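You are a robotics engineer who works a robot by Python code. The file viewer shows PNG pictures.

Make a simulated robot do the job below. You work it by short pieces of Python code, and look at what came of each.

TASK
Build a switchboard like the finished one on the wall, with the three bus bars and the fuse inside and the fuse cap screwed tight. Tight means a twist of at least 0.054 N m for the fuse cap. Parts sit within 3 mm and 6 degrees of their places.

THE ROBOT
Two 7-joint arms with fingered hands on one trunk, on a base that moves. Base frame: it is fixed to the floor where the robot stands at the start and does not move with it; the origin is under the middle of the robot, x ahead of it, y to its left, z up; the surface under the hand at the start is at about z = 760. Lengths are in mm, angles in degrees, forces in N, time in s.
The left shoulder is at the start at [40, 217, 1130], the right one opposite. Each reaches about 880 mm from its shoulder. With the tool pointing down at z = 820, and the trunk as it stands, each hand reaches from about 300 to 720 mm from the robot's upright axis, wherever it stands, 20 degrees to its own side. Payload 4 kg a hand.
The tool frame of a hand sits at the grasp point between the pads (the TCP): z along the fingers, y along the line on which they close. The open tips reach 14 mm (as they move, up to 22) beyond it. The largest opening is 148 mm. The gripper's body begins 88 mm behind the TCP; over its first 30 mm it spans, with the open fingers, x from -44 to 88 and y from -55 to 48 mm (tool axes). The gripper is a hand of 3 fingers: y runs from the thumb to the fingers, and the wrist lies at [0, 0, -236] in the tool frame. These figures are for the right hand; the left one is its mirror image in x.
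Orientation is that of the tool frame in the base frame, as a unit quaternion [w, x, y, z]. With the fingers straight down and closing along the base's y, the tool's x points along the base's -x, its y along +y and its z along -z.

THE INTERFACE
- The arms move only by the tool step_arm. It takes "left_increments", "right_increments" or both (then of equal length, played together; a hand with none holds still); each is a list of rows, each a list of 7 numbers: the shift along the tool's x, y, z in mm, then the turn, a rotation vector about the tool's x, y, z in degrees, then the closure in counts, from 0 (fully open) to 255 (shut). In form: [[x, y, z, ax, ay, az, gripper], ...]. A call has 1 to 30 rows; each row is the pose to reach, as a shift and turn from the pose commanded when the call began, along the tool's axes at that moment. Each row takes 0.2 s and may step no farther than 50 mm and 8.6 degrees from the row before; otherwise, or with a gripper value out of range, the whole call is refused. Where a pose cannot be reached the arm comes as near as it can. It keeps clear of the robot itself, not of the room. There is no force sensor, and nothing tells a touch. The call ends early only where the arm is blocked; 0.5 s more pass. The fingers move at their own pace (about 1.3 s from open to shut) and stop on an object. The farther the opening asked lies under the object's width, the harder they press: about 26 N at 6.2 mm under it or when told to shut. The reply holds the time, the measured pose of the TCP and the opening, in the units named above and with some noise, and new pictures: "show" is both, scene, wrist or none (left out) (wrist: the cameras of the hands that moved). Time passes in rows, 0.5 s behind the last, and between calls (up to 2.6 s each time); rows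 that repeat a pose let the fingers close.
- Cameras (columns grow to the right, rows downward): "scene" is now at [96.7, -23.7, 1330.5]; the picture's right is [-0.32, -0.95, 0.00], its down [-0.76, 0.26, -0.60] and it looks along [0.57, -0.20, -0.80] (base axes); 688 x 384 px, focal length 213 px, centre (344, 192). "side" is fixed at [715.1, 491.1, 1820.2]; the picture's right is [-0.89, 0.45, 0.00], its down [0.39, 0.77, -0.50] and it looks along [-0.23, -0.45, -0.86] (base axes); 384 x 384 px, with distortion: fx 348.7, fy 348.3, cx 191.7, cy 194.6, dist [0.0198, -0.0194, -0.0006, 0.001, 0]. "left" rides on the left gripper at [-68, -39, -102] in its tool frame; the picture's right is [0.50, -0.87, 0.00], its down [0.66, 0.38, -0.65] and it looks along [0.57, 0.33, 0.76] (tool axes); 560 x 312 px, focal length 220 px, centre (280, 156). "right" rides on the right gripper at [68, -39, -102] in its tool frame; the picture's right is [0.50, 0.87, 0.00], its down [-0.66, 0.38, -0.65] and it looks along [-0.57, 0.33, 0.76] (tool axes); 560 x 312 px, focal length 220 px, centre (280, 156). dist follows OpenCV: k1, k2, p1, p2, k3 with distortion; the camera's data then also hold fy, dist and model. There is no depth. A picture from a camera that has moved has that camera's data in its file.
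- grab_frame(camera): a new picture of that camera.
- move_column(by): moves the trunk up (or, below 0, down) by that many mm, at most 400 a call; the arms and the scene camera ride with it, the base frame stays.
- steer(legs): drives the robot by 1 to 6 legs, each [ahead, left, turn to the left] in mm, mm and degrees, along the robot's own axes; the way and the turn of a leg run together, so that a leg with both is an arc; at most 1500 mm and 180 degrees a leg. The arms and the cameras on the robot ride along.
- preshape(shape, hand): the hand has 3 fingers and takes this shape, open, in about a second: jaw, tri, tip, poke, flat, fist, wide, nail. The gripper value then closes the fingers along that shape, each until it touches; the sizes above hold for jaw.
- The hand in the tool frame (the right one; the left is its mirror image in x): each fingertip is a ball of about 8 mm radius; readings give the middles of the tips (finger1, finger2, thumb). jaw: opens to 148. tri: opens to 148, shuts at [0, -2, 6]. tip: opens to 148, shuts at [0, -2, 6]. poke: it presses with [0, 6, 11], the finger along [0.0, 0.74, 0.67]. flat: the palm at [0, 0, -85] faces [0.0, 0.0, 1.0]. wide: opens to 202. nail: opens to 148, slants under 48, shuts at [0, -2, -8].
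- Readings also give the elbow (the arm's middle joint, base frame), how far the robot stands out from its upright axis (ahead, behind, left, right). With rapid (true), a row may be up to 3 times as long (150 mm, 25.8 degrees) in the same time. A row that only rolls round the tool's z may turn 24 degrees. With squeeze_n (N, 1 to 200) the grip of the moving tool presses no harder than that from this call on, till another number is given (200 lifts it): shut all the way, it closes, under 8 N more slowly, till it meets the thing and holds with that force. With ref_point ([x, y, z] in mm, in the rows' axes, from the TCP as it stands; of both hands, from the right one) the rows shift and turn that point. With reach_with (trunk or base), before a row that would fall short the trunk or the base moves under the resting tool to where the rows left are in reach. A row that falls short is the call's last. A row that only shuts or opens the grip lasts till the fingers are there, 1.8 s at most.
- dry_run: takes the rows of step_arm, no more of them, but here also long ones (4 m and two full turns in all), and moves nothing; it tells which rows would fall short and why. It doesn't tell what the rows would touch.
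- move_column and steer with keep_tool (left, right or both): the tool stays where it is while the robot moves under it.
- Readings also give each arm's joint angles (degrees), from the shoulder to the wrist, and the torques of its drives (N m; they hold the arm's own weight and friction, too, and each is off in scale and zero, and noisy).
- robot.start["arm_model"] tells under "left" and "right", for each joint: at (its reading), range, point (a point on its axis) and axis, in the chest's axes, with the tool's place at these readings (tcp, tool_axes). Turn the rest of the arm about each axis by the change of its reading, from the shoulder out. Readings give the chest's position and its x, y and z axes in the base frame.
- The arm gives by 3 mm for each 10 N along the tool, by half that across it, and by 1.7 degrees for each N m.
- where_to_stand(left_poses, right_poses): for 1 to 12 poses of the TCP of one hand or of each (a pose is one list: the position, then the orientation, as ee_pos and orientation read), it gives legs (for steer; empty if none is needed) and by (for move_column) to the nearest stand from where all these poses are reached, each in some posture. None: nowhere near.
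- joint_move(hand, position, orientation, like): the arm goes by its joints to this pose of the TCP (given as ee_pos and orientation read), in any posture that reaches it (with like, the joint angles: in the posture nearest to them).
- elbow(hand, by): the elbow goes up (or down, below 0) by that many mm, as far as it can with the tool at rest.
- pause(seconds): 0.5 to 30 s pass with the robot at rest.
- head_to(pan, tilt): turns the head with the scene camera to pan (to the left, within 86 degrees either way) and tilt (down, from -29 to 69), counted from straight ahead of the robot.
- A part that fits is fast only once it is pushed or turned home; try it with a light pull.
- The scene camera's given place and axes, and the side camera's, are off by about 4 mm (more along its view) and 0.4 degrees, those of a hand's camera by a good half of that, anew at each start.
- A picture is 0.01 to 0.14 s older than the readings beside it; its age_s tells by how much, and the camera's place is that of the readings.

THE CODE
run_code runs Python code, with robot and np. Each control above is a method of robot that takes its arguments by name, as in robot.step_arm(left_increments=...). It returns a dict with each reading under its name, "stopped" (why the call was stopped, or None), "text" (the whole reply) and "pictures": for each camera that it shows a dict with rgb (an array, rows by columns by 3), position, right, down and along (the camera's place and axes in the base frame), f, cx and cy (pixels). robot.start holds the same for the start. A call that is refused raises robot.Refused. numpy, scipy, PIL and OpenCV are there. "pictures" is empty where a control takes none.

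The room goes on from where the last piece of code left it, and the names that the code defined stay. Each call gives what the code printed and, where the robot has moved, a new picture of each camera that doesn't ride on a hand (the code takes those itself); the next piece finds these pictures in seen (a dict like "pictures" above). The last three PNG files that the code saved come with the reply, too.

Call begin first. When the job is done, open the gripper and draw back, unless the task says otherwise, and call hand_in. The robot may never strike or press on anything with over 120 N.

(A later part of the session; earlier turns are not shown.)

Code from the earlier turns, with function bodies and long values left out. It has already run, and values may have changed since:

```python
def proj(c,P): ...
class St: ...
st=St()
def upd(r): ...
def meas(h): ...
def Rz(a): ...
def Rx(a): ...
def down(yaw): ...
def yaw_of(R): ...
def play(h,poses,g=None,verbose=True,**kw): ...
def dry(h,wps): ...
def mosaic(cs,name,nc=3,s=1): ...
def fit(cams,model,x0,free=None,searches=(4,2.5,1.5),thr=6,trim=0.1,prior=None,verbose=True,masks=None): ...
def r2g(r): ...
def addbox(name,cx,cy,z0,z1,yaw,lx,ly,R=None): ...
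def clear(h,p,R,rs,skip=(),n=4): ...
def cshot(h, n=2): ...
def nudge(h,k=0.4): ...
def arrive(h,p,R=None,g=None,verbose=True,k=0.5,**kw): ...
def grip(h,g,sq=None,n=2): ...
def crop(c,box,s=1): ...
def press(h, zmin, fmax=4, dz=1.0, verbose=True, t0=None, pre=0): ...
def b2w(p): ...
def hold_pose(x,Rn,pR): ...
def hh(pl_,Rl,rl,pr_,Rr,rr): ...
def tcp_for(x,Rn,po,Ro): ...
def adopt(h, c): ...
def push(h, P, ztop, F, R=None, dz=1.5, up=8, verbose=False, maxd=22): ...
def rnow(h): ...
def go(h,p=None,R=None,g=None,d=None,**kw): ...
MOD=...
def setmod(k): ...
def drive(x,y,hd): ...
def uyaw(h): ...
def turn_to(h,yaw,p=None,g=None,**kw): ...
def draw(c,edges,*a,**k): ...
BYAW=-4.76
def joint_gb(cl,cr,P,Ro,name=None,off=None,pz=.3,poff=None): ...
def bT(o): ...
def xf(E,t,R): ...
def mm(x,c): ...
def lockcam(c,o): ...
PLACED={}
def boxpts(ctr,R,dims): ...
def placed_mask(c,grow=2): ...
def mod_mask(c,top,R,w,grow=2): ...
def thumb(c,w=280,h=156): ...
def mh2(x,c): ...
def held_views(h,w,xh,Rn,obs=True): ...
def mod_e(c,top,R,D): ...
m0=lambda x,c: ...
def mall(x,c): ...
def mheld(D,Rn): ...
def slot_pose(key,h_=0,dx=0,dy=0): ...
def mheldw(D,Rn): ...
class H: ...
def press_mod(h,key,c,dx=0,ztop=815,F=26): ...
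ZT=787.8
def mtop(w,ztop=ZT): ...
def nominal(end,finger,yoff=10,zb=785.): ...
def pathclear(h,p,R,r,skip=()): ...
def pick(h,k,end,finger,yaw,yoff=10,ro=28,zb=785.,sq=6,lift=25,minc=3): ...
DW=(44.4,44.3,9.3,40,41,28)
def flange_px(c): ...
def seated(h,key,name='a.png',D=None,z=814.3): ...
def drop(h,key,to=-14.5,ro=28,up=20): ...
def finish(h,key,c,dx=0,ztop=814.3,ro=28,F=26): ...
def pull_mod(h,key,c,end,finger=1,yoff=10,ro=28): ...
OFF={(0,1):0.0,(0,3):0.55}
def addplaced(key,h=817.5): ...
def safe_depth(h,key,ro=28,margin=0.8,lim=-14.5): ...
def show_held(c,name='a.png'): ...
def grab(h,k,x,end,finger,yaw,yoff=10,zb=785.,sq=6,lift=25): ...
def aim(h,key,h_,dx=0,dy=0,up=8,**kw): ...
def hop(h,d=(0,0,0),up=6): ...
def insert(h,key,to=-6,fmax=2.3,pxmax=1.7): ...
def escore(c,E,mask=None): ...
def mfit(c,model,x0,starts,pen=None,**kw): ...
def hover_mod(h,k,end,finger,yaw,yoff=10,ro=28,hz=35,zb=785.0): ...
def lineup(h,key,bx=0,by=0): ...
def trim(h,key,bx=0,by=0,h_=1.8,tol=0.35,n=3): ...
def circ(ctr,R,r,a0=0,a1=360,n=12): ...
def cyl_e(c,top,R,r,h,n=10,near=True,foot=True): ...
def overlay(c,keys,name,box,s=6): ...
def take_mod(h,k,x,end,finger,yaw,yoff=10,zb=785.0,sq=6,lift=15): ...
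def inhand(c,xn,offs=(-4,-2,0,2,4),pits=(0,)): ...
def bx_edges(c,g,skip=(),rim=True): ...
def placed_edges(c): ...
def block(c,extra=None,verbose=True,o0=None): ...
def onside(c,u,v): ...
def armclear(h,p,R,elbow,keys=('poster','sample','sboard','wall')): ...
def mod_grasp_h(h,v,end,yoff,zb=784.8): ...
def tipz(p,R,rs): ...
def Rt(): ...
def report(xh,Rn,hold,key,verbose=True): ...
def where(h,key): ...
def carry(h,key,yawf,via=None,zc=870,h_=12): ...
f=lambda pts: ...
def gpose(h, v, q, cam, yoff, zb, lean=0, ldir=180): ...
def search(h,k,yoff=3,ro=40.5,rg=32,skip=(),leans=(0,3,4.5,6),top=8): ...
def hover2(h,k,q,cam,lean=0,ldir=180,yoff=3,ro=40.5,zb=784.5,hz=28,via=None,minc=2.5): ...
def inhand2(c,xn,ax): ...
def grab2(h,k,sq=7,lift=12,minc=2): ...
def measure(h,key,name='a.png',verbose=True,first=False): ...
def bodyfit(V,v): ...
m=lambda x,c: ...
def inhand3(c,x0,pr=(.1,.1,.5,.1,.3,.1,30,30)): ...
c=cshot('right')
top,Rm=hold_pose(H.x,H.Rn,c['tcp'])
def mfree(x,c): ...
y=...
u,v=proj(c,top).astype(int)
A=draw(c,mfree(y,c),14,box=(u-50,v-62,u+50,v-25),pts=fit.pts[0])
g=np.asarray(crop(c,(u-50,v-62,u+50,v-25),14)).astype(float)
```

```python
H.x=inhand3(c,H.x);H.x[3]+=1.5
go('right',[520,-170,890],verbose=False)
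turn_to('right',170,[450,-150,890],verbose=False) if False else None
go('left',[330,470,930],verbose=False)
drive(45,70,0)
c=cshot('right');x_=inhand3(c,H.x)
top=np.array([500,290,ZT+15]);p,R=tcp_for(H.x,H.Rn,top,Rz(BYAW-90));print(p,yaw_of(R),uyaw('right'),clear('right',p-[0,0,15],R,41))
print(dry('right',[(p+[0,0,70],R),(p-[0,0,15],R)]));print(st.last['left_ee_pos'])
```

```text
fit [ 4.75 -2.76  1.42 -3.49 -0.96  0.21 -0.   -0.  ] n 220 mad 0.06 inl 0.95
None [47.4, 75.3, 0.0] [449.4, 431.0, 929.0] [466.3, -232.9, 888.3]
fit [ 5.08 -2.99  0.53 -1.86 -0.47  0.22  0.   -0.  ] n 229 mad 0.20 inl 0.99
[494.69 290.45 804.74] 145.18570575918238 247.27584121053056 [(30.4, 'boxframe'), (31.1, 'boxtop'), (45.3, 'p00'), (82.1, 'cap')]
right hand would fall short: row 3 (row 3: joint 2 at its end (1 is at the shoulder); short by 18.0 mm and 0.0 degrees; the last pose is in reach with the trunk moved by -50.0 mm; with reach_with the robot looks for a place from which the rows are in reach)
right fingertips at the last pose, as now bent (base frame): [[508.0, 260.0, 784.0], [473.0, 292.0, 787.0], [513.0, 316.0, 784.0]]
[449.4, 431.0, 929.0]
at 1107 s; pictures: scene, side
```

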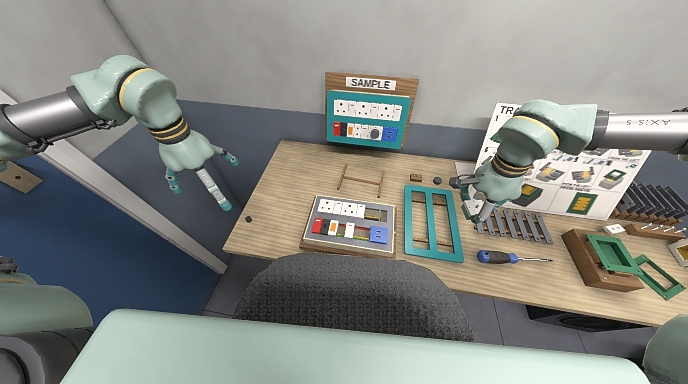

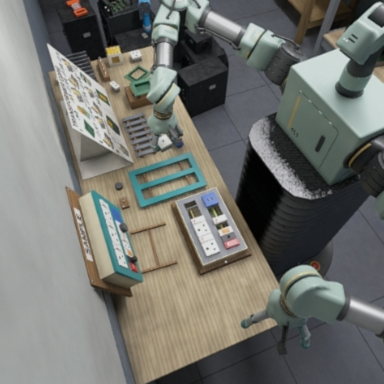

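```python
drive(45,155,0)
p,R=tcp_for(H.x,H.Rn,np.array([500,290,ZT+10]),Rz(BYAW-90))
txt=dry('right',[(p+[0,0,75],R),(p-[0,0,10],R)]);print(txt[:200],hh(*meas('left'),rnow('left'),p+[0,0,75],R,rnow('right')))
if 'every row' in txt:
    turn_to('right',yaw_of(R),p+[0,0,75],verbose=False);arrive('right',p,R)
    go('right',d=[0,0,-6],step=3,verbose=False)
    L=press('right',p[2]-13,1.8,dz=1.2)
    grip('right',r2g(41),None,n=2);go('right',d=[0,0,30],step=10,hold=1,verbose=False)
    c=cshot('right');m=lambda x,c:mod_e(c,np.array([x[0],x[1],ZT]),Rz(x[2]),DW)
    x=mfit(c,m,[500,290,BYAW-90],[np.array([a,0,0]) for a in(-3,0,3)],searches=(3.5,2,1.5),thr=4);draw(c,m(x,c),4,box=(160,0,400,200),pts=fit.pts[0]).save('c.png')
    MOD['reg']=[*x,44.5];setmod('reg');REGR=[c]
```

```text
None [45.8, 149.0, -0.0] [446.8, 508.9, 929.7] [463.5, -155.6, 888.6]
every row is in reach
right fingertips at the last pose, as now bent (base frame): [[508.0, 262.0, 783.0], [474.0, 293.0, 787.0], [513.0, 317.0, 783.0]] 103.11445362848403
right t1116 p [495.3 291.2 801.1] err [0.61 0.75 1.36] aerr [ 0.16 -0.09 -0.28] yaw 144.9 w 44.0 q [86, -9, -102, 72, -114, 94, -3]
cmd z, read z, fk z, F
 [[791.3 792.8 794.    0.   -0.2   0.5]
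 [790.1 789.8 792.   -0.   -0.1   0.4]
 [788.9 789.  791.4   0.3   0.2  -0. ]
 [787.7 788.5 790.8  -0.   -0.3   2.7]]
right grip 141.28378378378378 w 65.9 tips [[35.9, 19.5, 6.7], [-35.3, 20.1, 6.0], [0.2, -40.2, 6.4]]
mfit [501.08 289.62 -94.34] n 168 mad 0.19 inl 0.94 [4.65 6.35 6.35]
at 1121 s; pictures: scene, side, c.png
```

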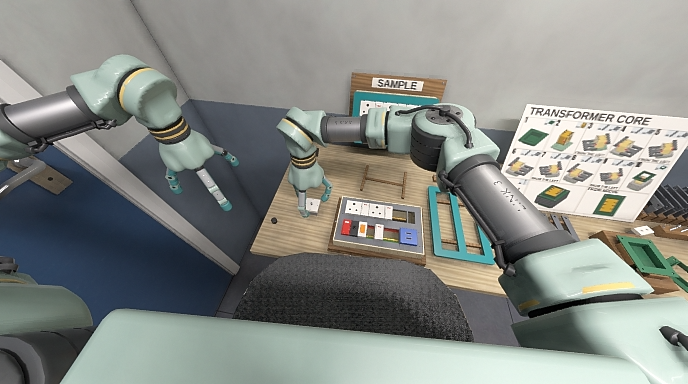

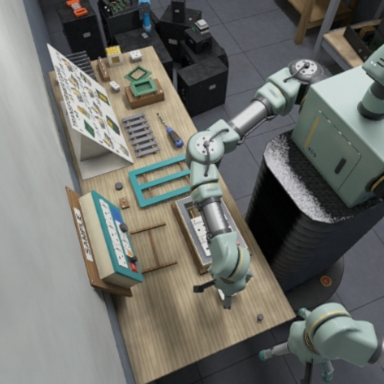

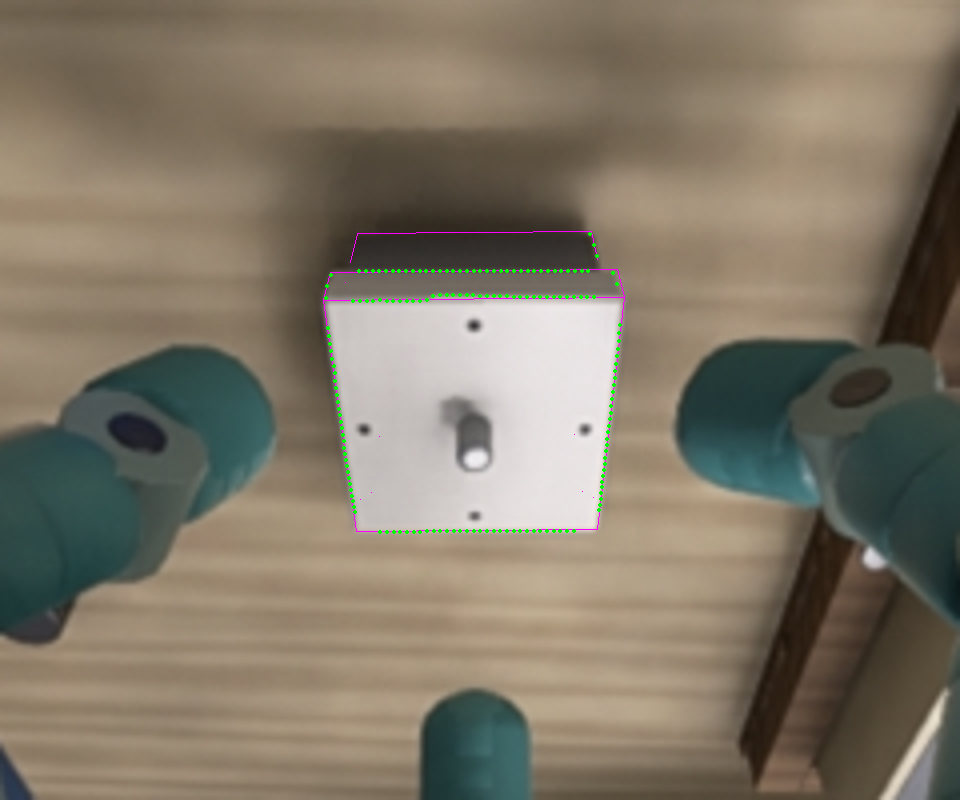

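```python
go('right',d=[0,0,70],verbose=False);turn_to('right',100,[450,-80,900],verbose=False)
go('left',[480,330,880],g=r2g(52),verbose=False)
RG=[]
v=MOD['reg']
for q in(0,1,2,3)[::-1]:
    a=[-274.3,-184.3,-94.3,-4.3][q];p=np.array([v[0],v[1],816.])-Rz(a)@[8,0,0];yw=a+210
    print(yw,clear('left',p,down(yw),52,n=2))
    turn_to('left',yw,p+[0,0,25],verbose=False);arrive('left',p,down(yw),verbose=False);c=cshot('left',3);c['a']=a;RG.append(c);go('left',d=[0,0,25],verbose=False)
ims=[]
for c in RG:
    m=lambda x,c:mod_e(c,np.array([x[0],x[1],x[2]]),Rz(x[3])@Rx(x[6]),(44.4,x[4],9.3,40.5,x[5],28))
    x=fit([c],m,[v[0],v[1],ZT,c['a'],44.4,40.6,0],searches=(3,2,1.2),thr=2.5,prior=[.01,.01,2,.01,.01,.01,1],trim=0.02)
    u,w=proj(c,np.array([v[0],v[1],ZT])-Rz(c['a'])@[22,0,0]).astype(int);ims.append(draw(c,m(x,c),7,box=(u-50,w-28,u+50,w+12),pts=fit.pts[0]))
mosaic(ims,'a.png',2,1)
```

```text
205.7 [(20.6, 'reg'), (35.4, 'boxtop')]
115.7 [(20.6, 'reg'), (36.5, 'boxtop')]
25.69999999999999 [(20.6, 'reg'), (36.0, 'boxtop')]
-64.30000000000001 [(20.6, 'reg'), (44.6, 'boxframe')]
fit [502.4  289.53 788.16  -4.74  44.62  40.07   0.19] n 185 mad 0.10 inl 0.99
fit [501.54 288.63 788.64 -94.82  44.65  41.23   0.3 ] n 185 mad 0.12 inl 0.98
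fit [ 501.7   290.62  788.85 -184.47   44.27   40.33   -0.19] n 184 mad 0.10 inl 0.99
fit [ 501.54  290.92  787.81 -274.38   44.6    40.78   -0.  ] n 186 mad 0.11 inl 0.87
at 1149 s; pictures: scene, side, a.png
```

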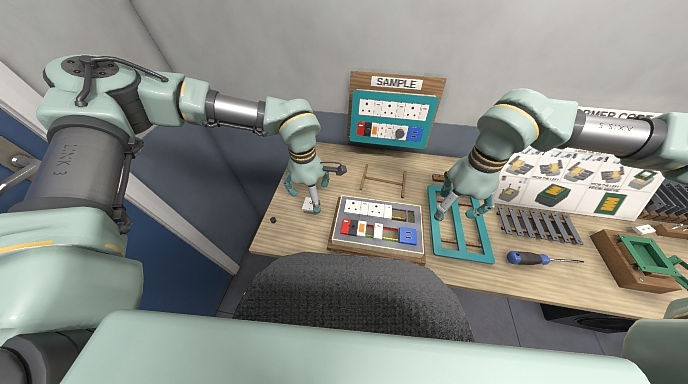

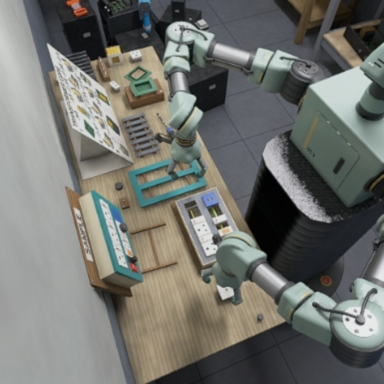

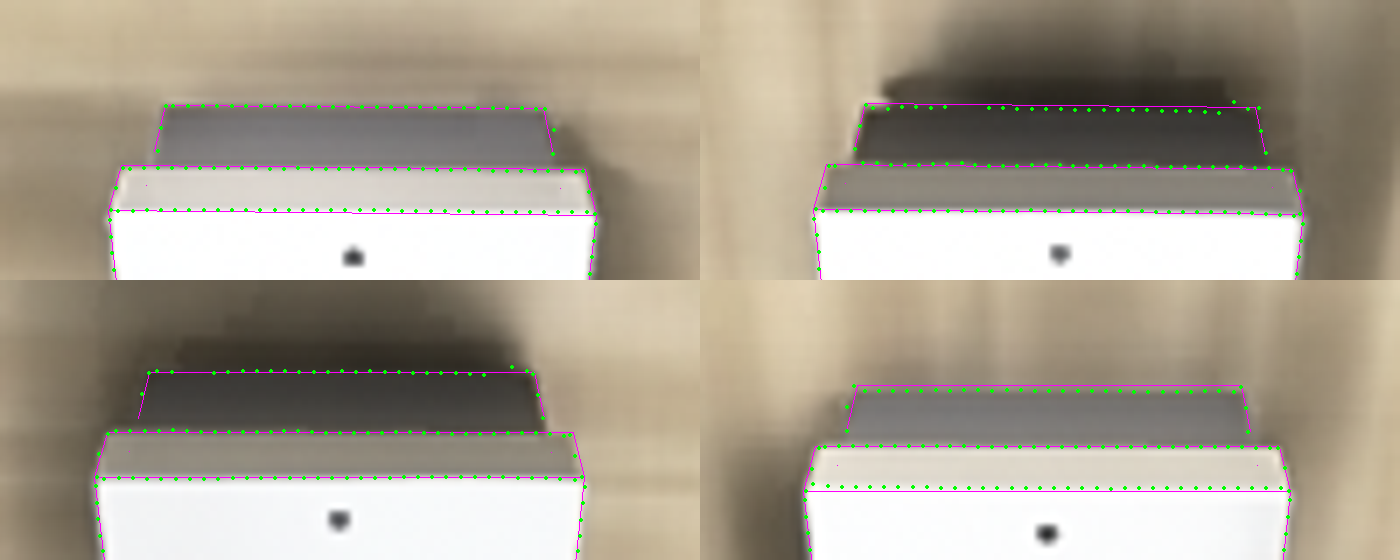

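```python
MOD['reg']=[501.8,290,-4.6,44.5];setmod('reg')
turn_to('left',25.4,[500,290,850],g=r2g(41),verbose=False)
DW0=DW;DW=(44.3,44.4,9.3,41,40.2,28)
pick('left','reg',-1,1,25.4,yoff=3,ro=41,zb=785.2,sq=7,lift=12);H.q=1;H.obl=False;DW=DW0
go('left',d=[0,0,60],hold=2,verbose=False)
xn,_=nominal(-1,1,3,785.2);c=cshot('left');H.x=inhand(c,xn,(-2,0,2,4,6),(0,));show_held(c);print(st.last['left_fingertips'])
```

```text
clearance (31.8, 'boxframe')
left t1153 p [497.7 290.7 825.6] err [-1.11  0.46 -0.6 ] aerr [-0.2  -0.16  0.03] yaw 25.4 w 65.3 q [91, 34, -102, 111, -122, 94, -15]
mfit [501.45 290.45  -4.46] n 163 mad 0.18 inl 0.99 [4.56 4.56 6.74 4.93 3.78]
left grip 255 w 46.0 tips [[-28.1, 16.6, 5.1], [19.1, 10.8, 5.1], [-0.6, -31.1, 5.1]]
[[-28.6, 16.9, 6.8], [19.1, 10.8, 5.1], [-0.6, -31.1, 5.1]]
mfit [-5.   -2.1   1.66 -0.75  2.56  0.76 -0.23 -0.33] n 208 mad 0.12 inl 0.98 [ 4.21  2.65  6.59  6.59 -0.72]
mfit [-4.9  -1.97  1.97 -1.22  2.74  0.86 -0.14 -0.4 ] n 209 mad 0.10 inl 1.00 [2.5  7.14 7.14 4.57 5.02]
[[-28.6, 16.9, 6.8], [19.1, 10.8, 5.1], [-0.6, -31.1, 5.1]]
at 1158 s; pictures: scene, side, c.png, b.png, a.png
```

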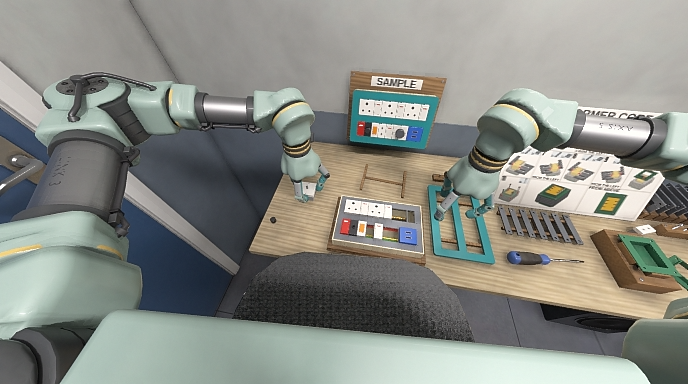

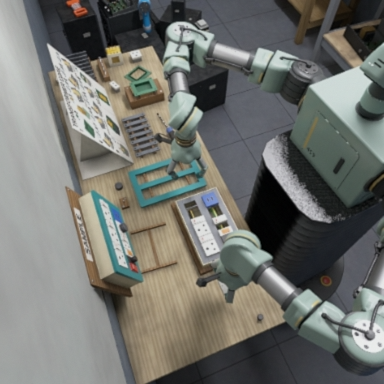

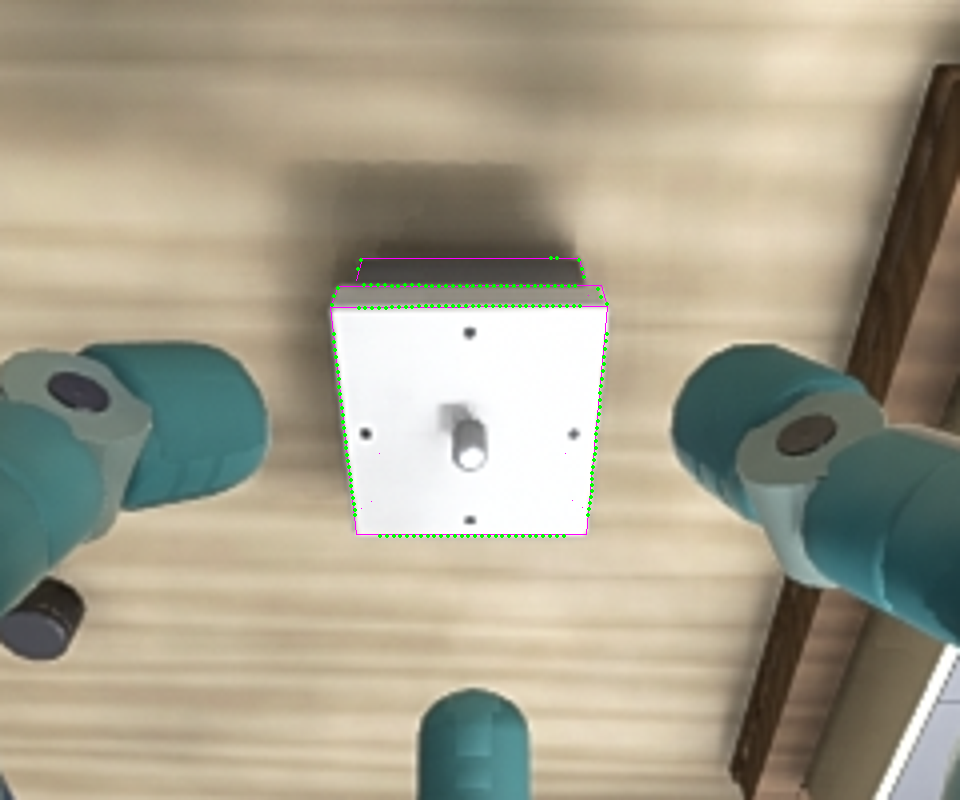

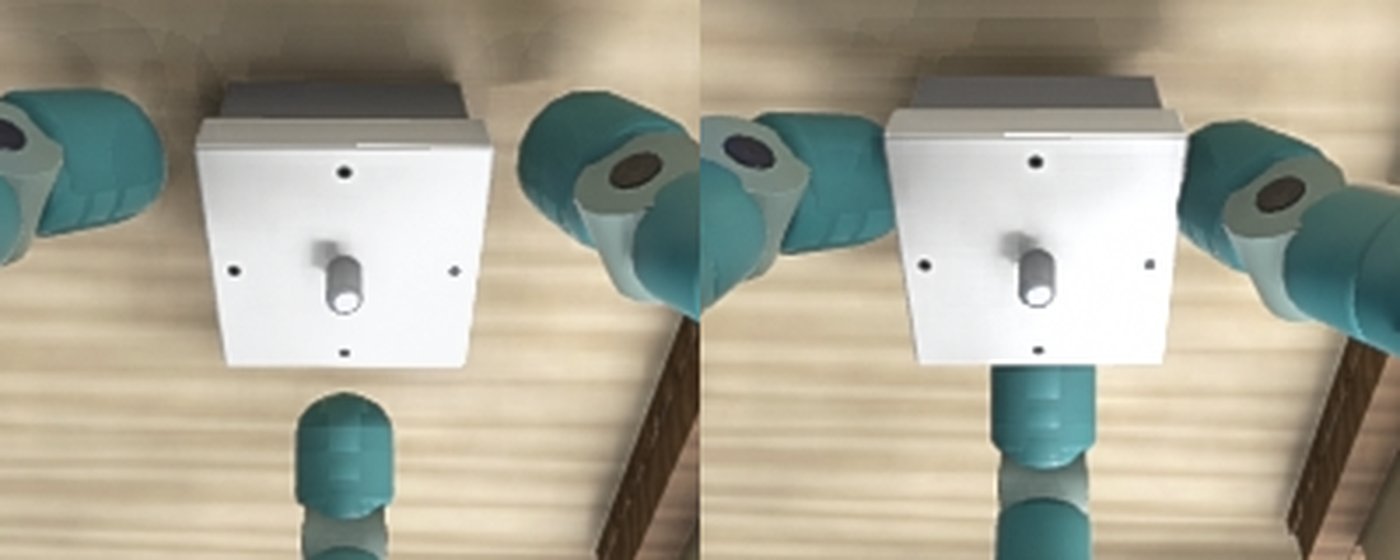

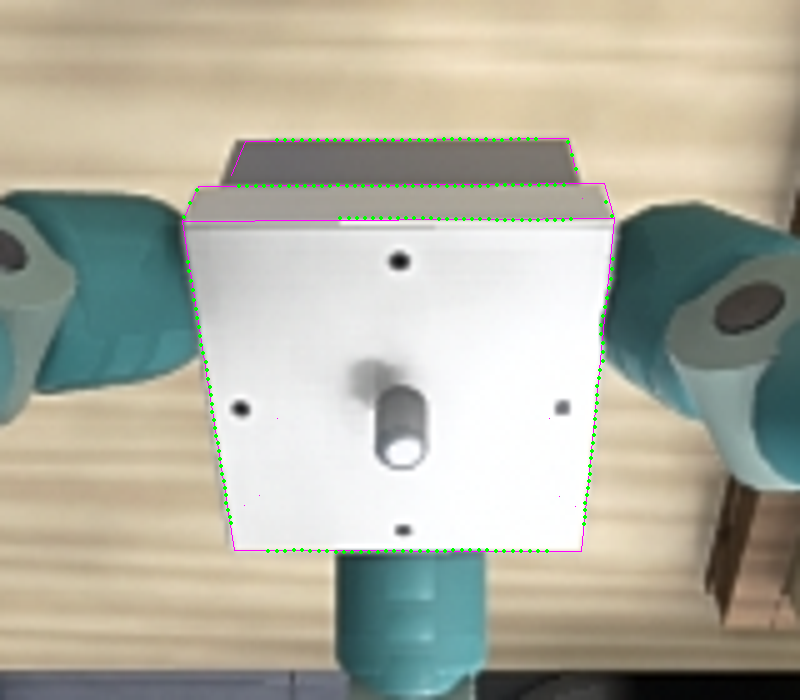

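```python
x0=H.x.copy();x0[3]=0;x0[7]=0.3
H.x=fit([c],mheldw(H.D,H.Rn),x0,searches=(3,2,1.2),thr=3,prior=[.1,.1,.5,.3,.05,.1,.5,.3],masks=[None],trim=0.05)
MOD.pop('reg',None)
go('right',[430,-120,910],verbose=False)
drive(45,60,0)
key=(1,5)
carry('left',key,115)
d,e=lineup('left',key,0,-0.1)
ok=insert('left',key,to=-5.5);print(ok,where('left',key))
```

```text
fit [-4.9  -1.99  1.95 -1.05  2.71  0.78 -0.15 -0.37] n 209 mad 0.10 inl 0.99
None [44.9, 65.6, 0.2] [498.1, 202.5, 862.8] [430.2, -208.5, 910.5]
left t1167 p [412.1  46.8 846.3] err [ 0.34 -1.28 -0.39] aerr [-0.02  0.13  0.04] yaw 114.5 w 45.8 q [82, 10, -89, 114, -135, 117, 89]
lock left [-0.29 -0.11  0.76  0.11 -0.39 -0.02] n 607 mad 0.14 inl 0.98
fit [-4.98 -1.81  1.28 -0.51  0.59  0.16 -0.14  0.42] n 230 mad 0.17 inl 0.96
foot off [-0.06  1.11 12.22] rot [ 2.01  0.94 -0.62]
lock left [-0.07  0.64 -0.09  0.08  0.52  0.12] n 582 mad 0.14 inl 0.99
fit [-4.72 -1.94  1.26  0.18  0.4   0.79 -0.14  0.89] n 229 mad 0.21 inl 0.97
foot off [-0.12 -0.72  3.37] rot [0.12 0.17 0.52]
foot [-0.11 -0.72  3.39] rot [0.12 0.2  0.52]
foot [0.26 0.01 2.75] rot [0.09 0.17 0.54]
h 1.2 F [ 0.1 -0.5 -0.6] px [ 0.1 -0.1  0.1 -0.2]
h -0.3 F [-0.2 -0.2  0.3] px [-0.1 -0.1 -0.3  0.2]
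h -1.8 F [-0.2 -0.3  0.5] px [-0.2 -0.1 -0.3  0.2]
h -3.3 F [-0.4 -0.4  0.9] px [-0.1 -0.1 -0.2  0.1]
h -4.8 F [ 0.2 -0.5  1.3] px [-0.2 -0.1 -0.2  0.1]
h -5.5 F [-0.2 -0.5  2.5] px [-0.2 -0.1 -0.3  0.2]
 caught at [ 0.12  0.02 -3.93]
 wiggle 0.9 F [ 0.8 -1.1  2.3] px [-1.2  0.1 -0.3  0.3]
 wiggle 1.4 F [ 0.9 -0.6  2.9] px [-1.6  0.1 -0.6  0.3]
False (array([-0.27, -0.58, -4.42]), array([-0.18,  0.13,  0.67]))
at 1177 s; pictures: scene, side, b.png, a.png
```

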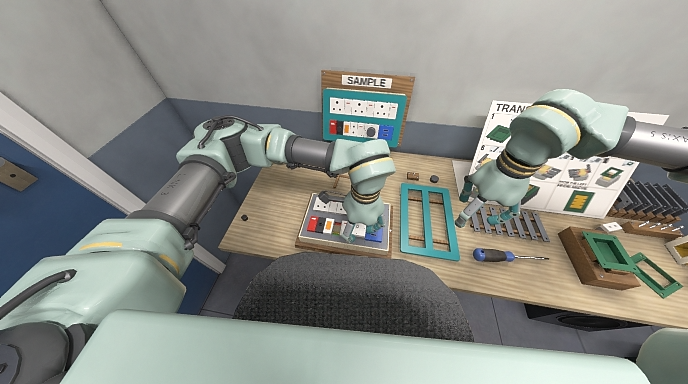

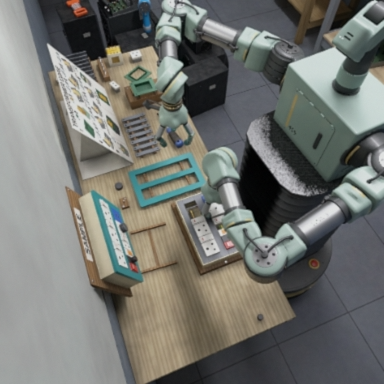

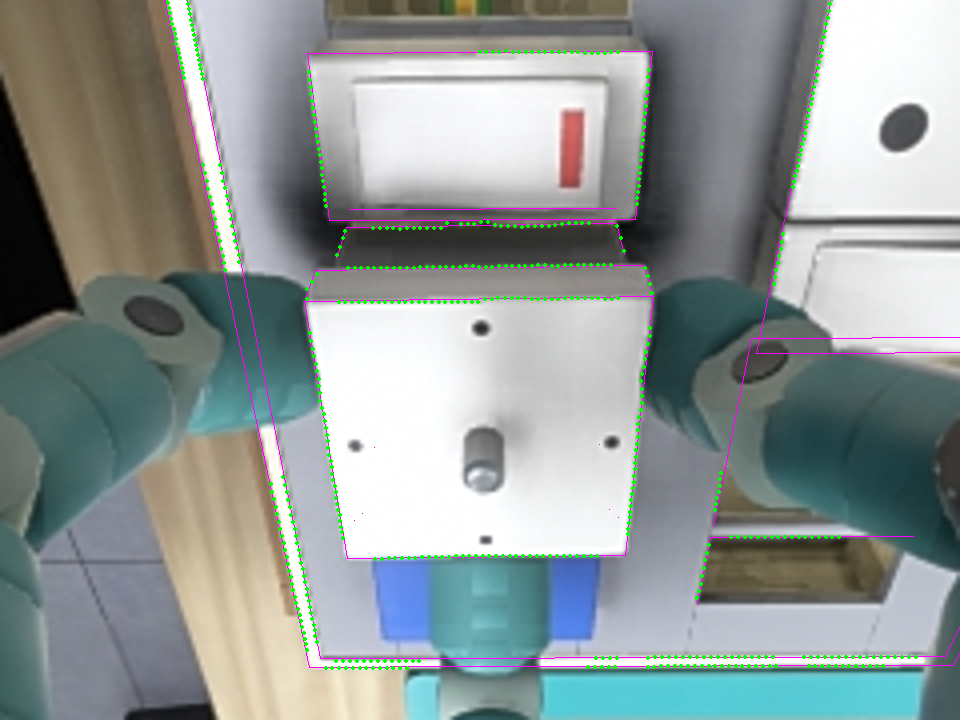

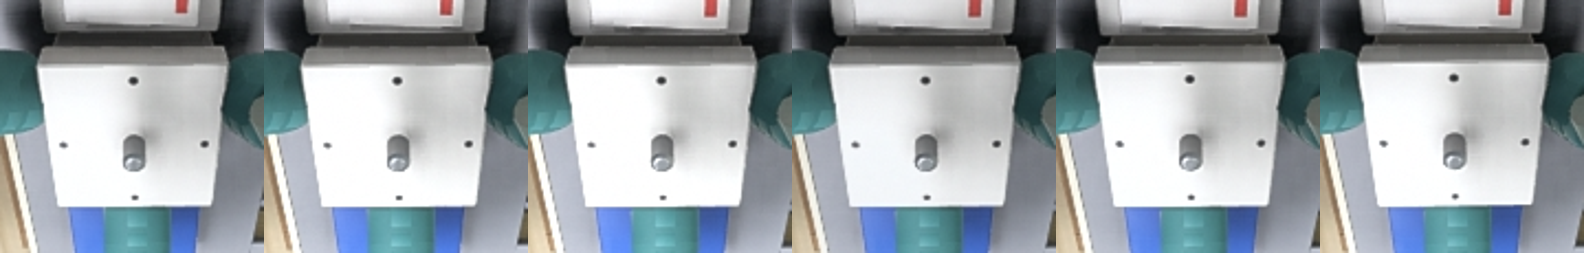

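```python
go('left',d=Rz(BYAW)@[0.2,0.4,1.3],verbose=False);H.h=-3.5
x,c=drop('left',key,to=H.h,ro=40)
overlay(c,list(PLACED)+[key],'b.png',(160,0,420,200),4)
```

```text
F [ 0.69 -0.76  0.87]
left grip 144.72972972972974 w 67.8 tips [[-34.6, 21.1, 5.8], [40.3, 24.3, 6.1], [1.3, -40.2, 6.1]]
lock left [-0.38  0.51 -0.52  0.1   0.43  0.04] n 635 mad 0.16 inl 1.00
seated off [-0.05 -0.61 -0.63 -0.04  0.19  0.51] n 160 mad 0.11 inl 0.93
at 1180 s; pictures: scene, side, a.png, b.png
```

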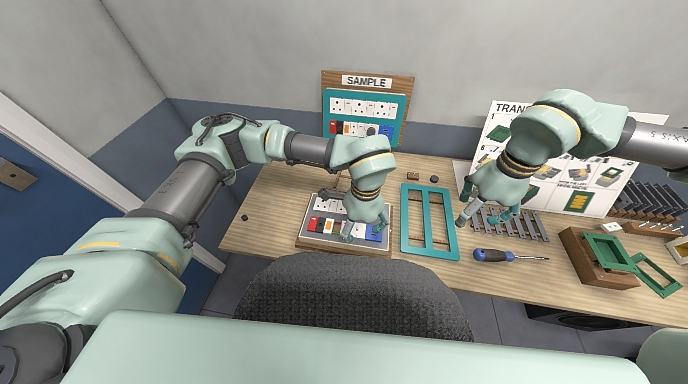

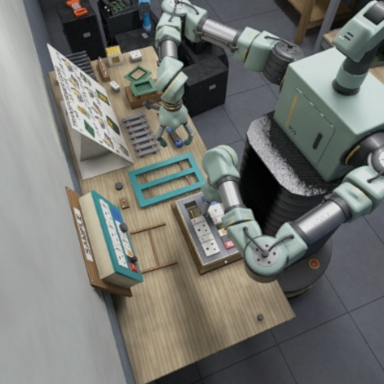

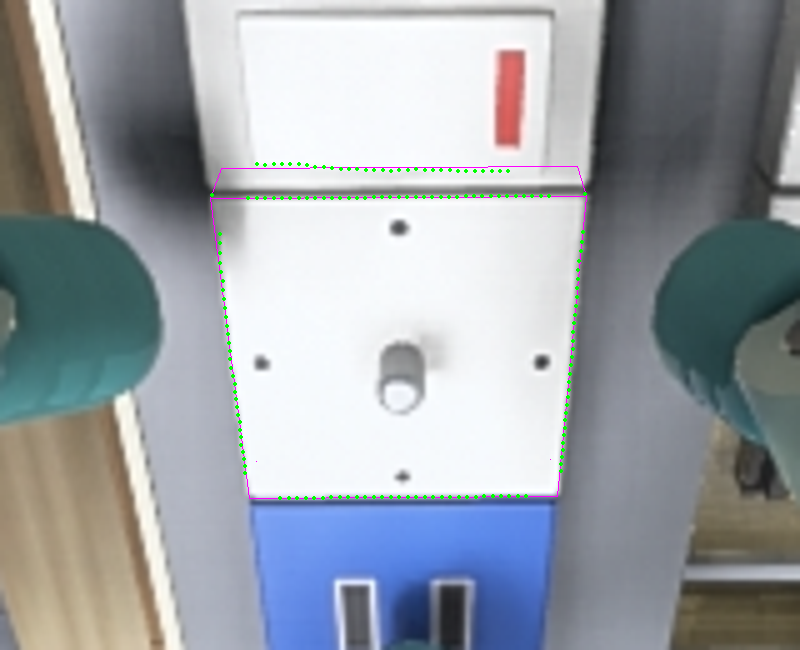

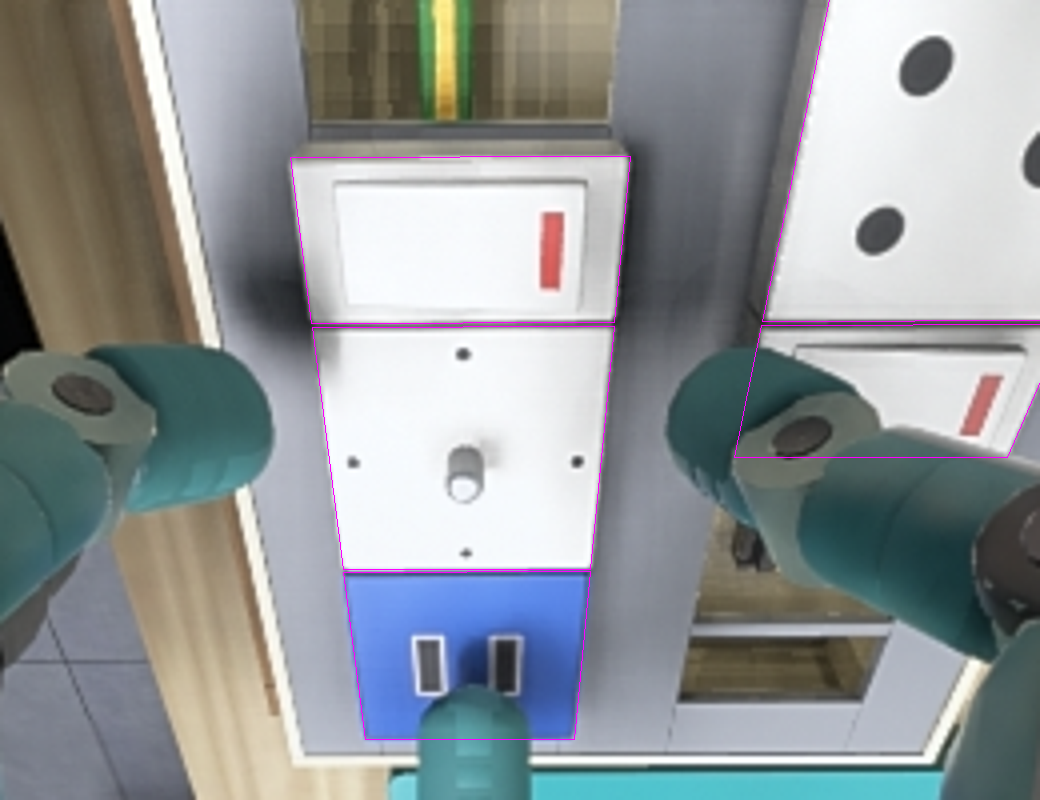

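```python
adopt('left',c);P=b2w([-33,-33.75,0]);R=down(yaw_of(st.cmd['left'][1]))
go('left',[P[0],P[1],848],R,verbose=False);grip('left',r2g(16),200,n=2)
L=push('left',P,814.3+16,27,dz=2.0,up=16);print(st.last['left_fingertips'])
play('left',[st.cmd['left']]*2,r2g(45),verbose=False)
x,c=seated('left',key,'a.png');PLACED[key]='reg';addplaced(key,0);OFF[key]=x[1];addbox('shaft',P[0],P[1],805,825,0,7,7);H.q=0
go('left',[400,300,930],down(75),g=0,verbose=False)
```

```text
left grip 227.43243243243242 w 15.6 tips [[-10.5, 6.3, 3.2], [11.1, 6.1, 3.9], [0.0, -12.8, 4.9]]
push [-33. -34.] read z [831.8, 831.3, 830.3, 830.3, 830.3, 830.1, 830.2] F [3.0, 7.0, 12.0, 17.0, 19.0, 24.0, 27.0]
[[-14.4, 9.2, 5.1], [13.6, 8.2, 6.3], [-0.2, -15.7, 5.8]]
lock left [-0.33  0.17  0.13 -0.13 -0.09 -0.04] n 651 mad 0.15 inl 1.00
seated off [-0.14 -0.04  0.43  0.22  0.86  0.41] n 123 mad 0.06 inl 0.98
at 1193 s; pictures: scene, side, a.png
```

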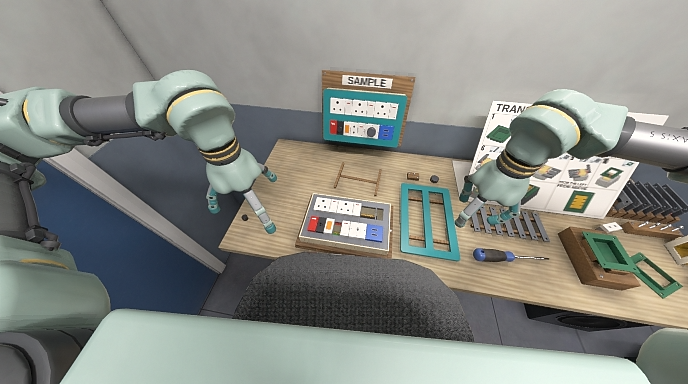

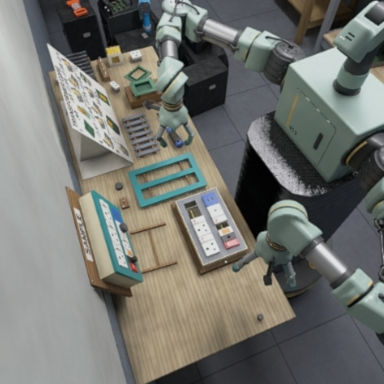

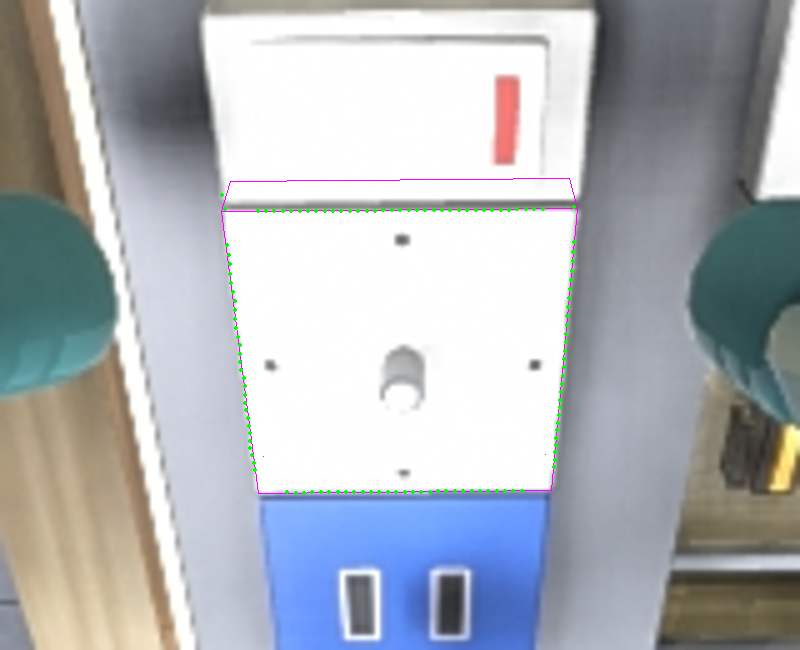

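```python
go('left',[380,250,950],verbose=False);go('right',[400,-190,950],down(30),verbose=False)
drive(-10,-540,0)
upd(robot.head_to(pan=-15,tilt=50))
```

```text
None [-9.7, -542.2, 0.2] [322.5, -351.6, 950.7] [345.5, -794.5, 951.2]
at 1201 s; pictures: scene, side
```

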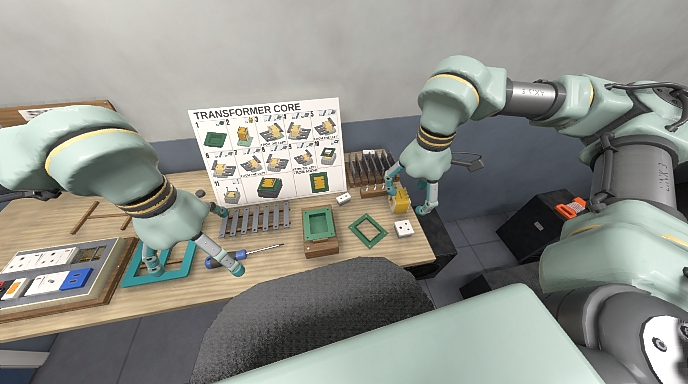

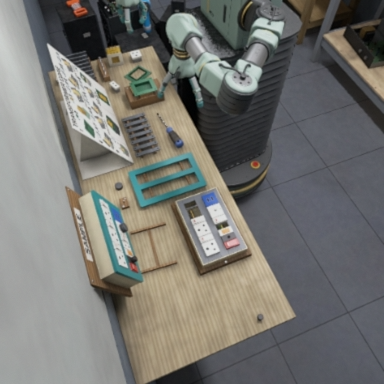

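```python
grip('right',0,None,n=2)
FV=[]
for yaw,p in((-30,[400,-720,900]),(-30,[470,-800,910]),(30,[450,-790,890]),(-10,[540,-815,930])):
    p=np.array(p,float);print(dry('right',[(p,down(yaw))])[:30],clear('right',p,down(yaw),82,n=2))
    turn_to('right',yaw,p,verbose=False);nudge('right',.5);go('right',hold=1,verbose=False);FV.append(cshot('right'))
mosaic(FV,'a.png',2,1.4);print(st.last['right_elbow'])
```

```text
right grip 0 w 147.7 tips [[70.5, 40.7, 4.0], [-70.9, 41.2, 5.3], [0.3, -82.0, 6.6]]
every row is in reach
right fi [(77.1, 'jigtop'), (87.9, 'jig')]
every row is in reach
right fi [(106.6, 'poster'), (134.6, 'jigtop')]
every row is in reach
right fi [(97.3, 'poster'), (113.7, 'jig')]
every row is in reach
right fi [(75.8, 'poster'), (109.3, 'wall')]
[316.1, -988.0, 1142.2]
at 1211 s; pictures: scene, side, a.png
```

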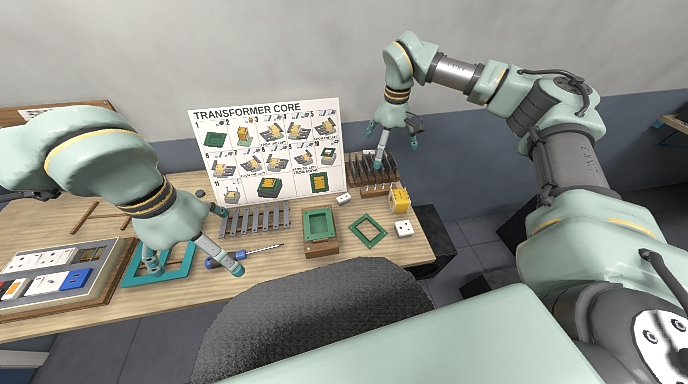

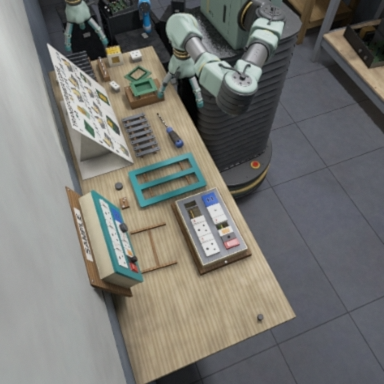

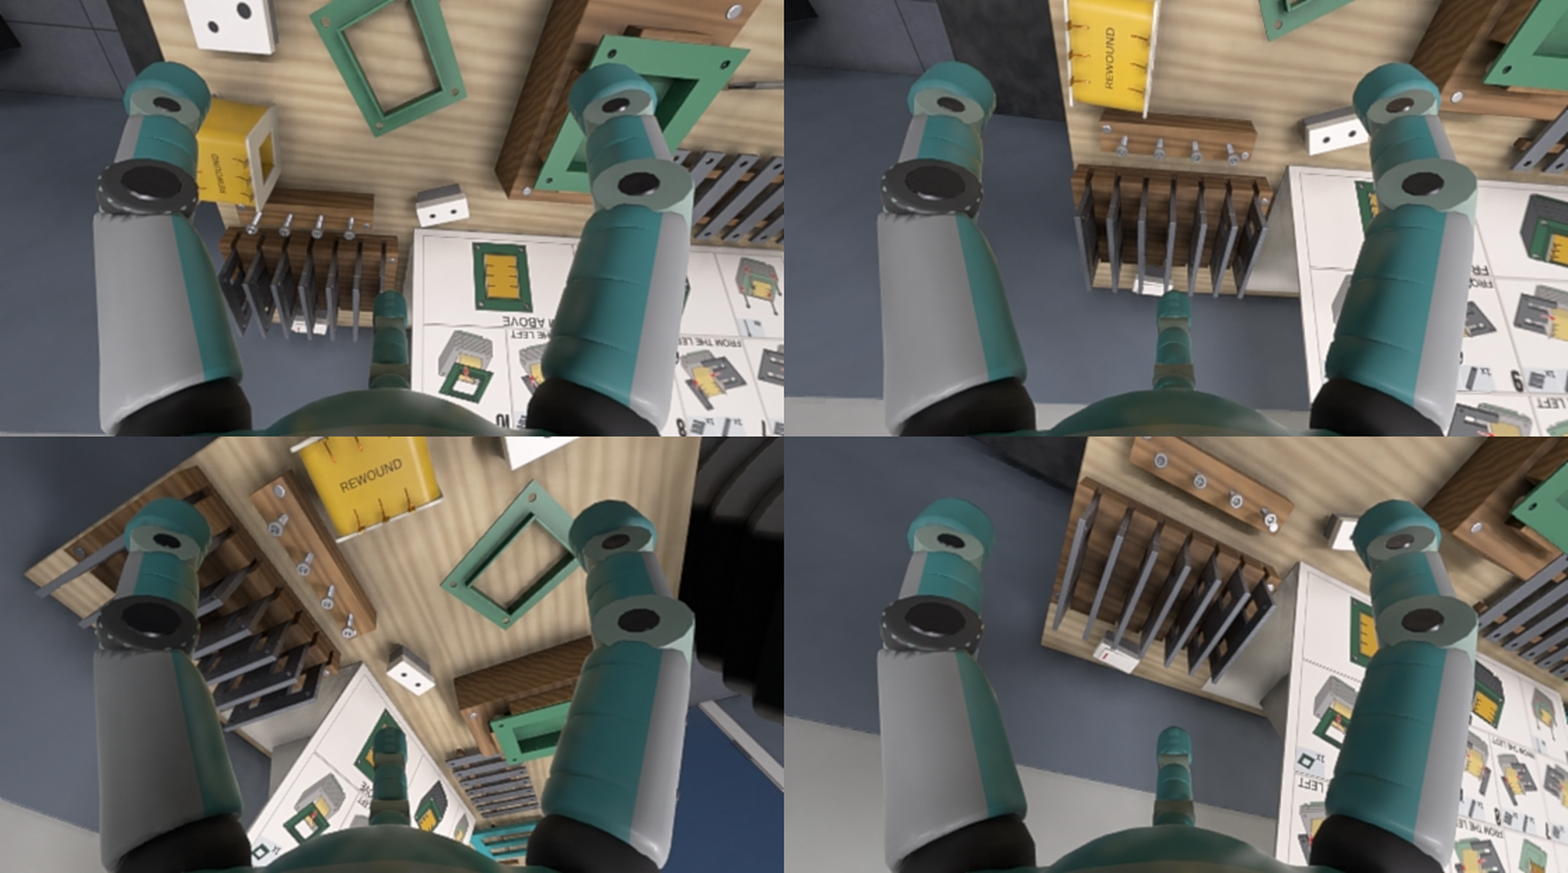

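```python
go('right',g=r2g(60),hold=2,verbose=False)
for yaw,p in((20,[590,-850,925]),(55,[612,-880,915]),(40,[605,-830,930])):
    p=np.array(p,float);print(dry('right',[(p,down(yaw))])[:100],clear('right',p,down(yaw),60,n=2))
    if 'every row' not in dry('right',[(p,down(yaw))]): continue
    turn_to('right',yaw,p,verbose=False);nudge('right',.5);go('right',hold=1,verbose=False);FV.append(cshot('right'))
mosaic(FV[4:],'a.png',2,1.4);print(st.last['right_elbow'])
```

```text
every row is in reach
right fingertips at the last pose, as now bent (base frame): [[531.0, -840.0,  [(71.4, 'wall'), (83.4, 'poster')]
every row is in reach
right fingertips at the last pose, as now bent (base frame): [[557.0, -905.0,  [(45.3, 'wall'), (100.3, 'poster')]
every row is in reach
right fingertips at the last pose, as now bent (base frame): [[545.0, -840.0,  [(55.6, 'poster'), (58.1, 'wall')]
[345.5, -942.0, 1163.1]
at 1218 s; pictures: scene, side, a.png
```

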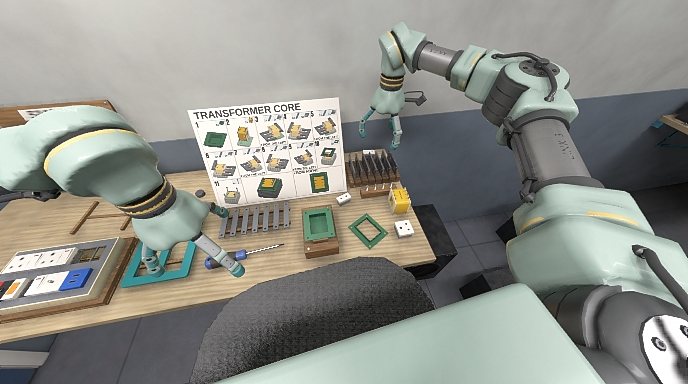

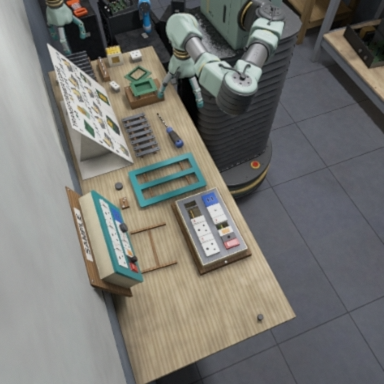

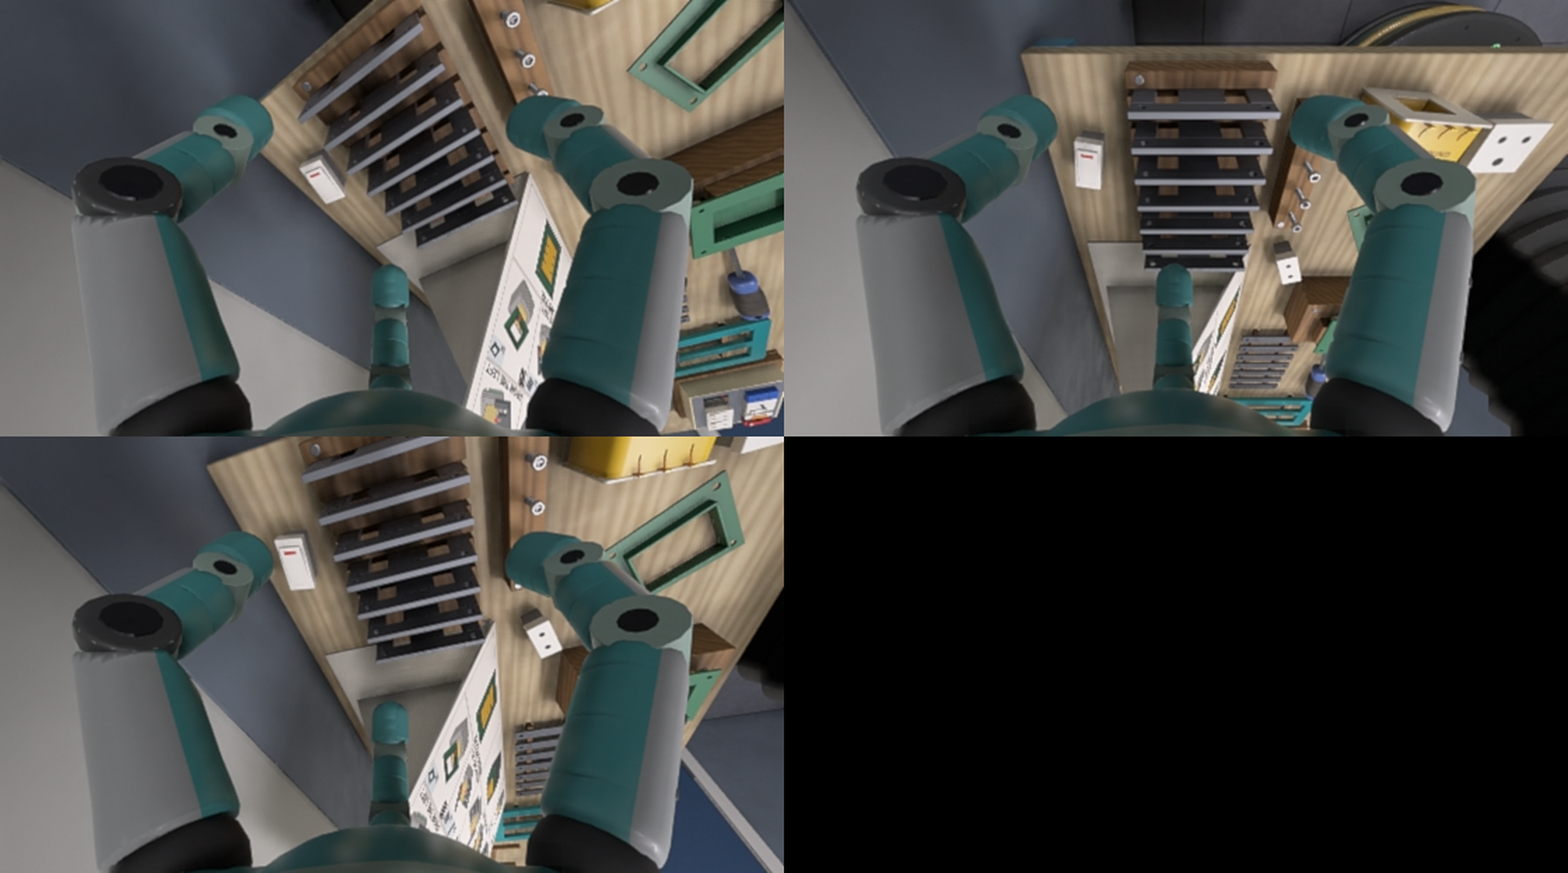

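```python
def gcrop(c,box,s,step=10):
    im=crop(c,box,s);from PIL import ImageDraw;d=ImageDraw.Draw(im)
    for u in range((box[0]//step+1)*step,box[2],step): d.line([((u-box[0])*s,0),((u-box[0])*s,6)],fill=(255,0,0));d.text(((u-box[0])*s-8,7),str(u),fill=(255,255,0))
    for v in range((box[1]//step+1)*step,box[3],step): d.line([(0,(v-box[1])*s),(6,(v-box[1])*s)],fill=(255,0,0));d.text((8,(v-box[1])*s-5),str(v),fill=(255,255,0))
    return im
gcrop(FV[5],(160,20,400,220),5).save('a.png');gcrop(FV[4],(180,0,420,200),5).save('b.png');gcrop(FV[3],(170,20,410,220),5).save('c.png')
```

```text
at 1218 s; pictures: a.png, b.png, c.png
```

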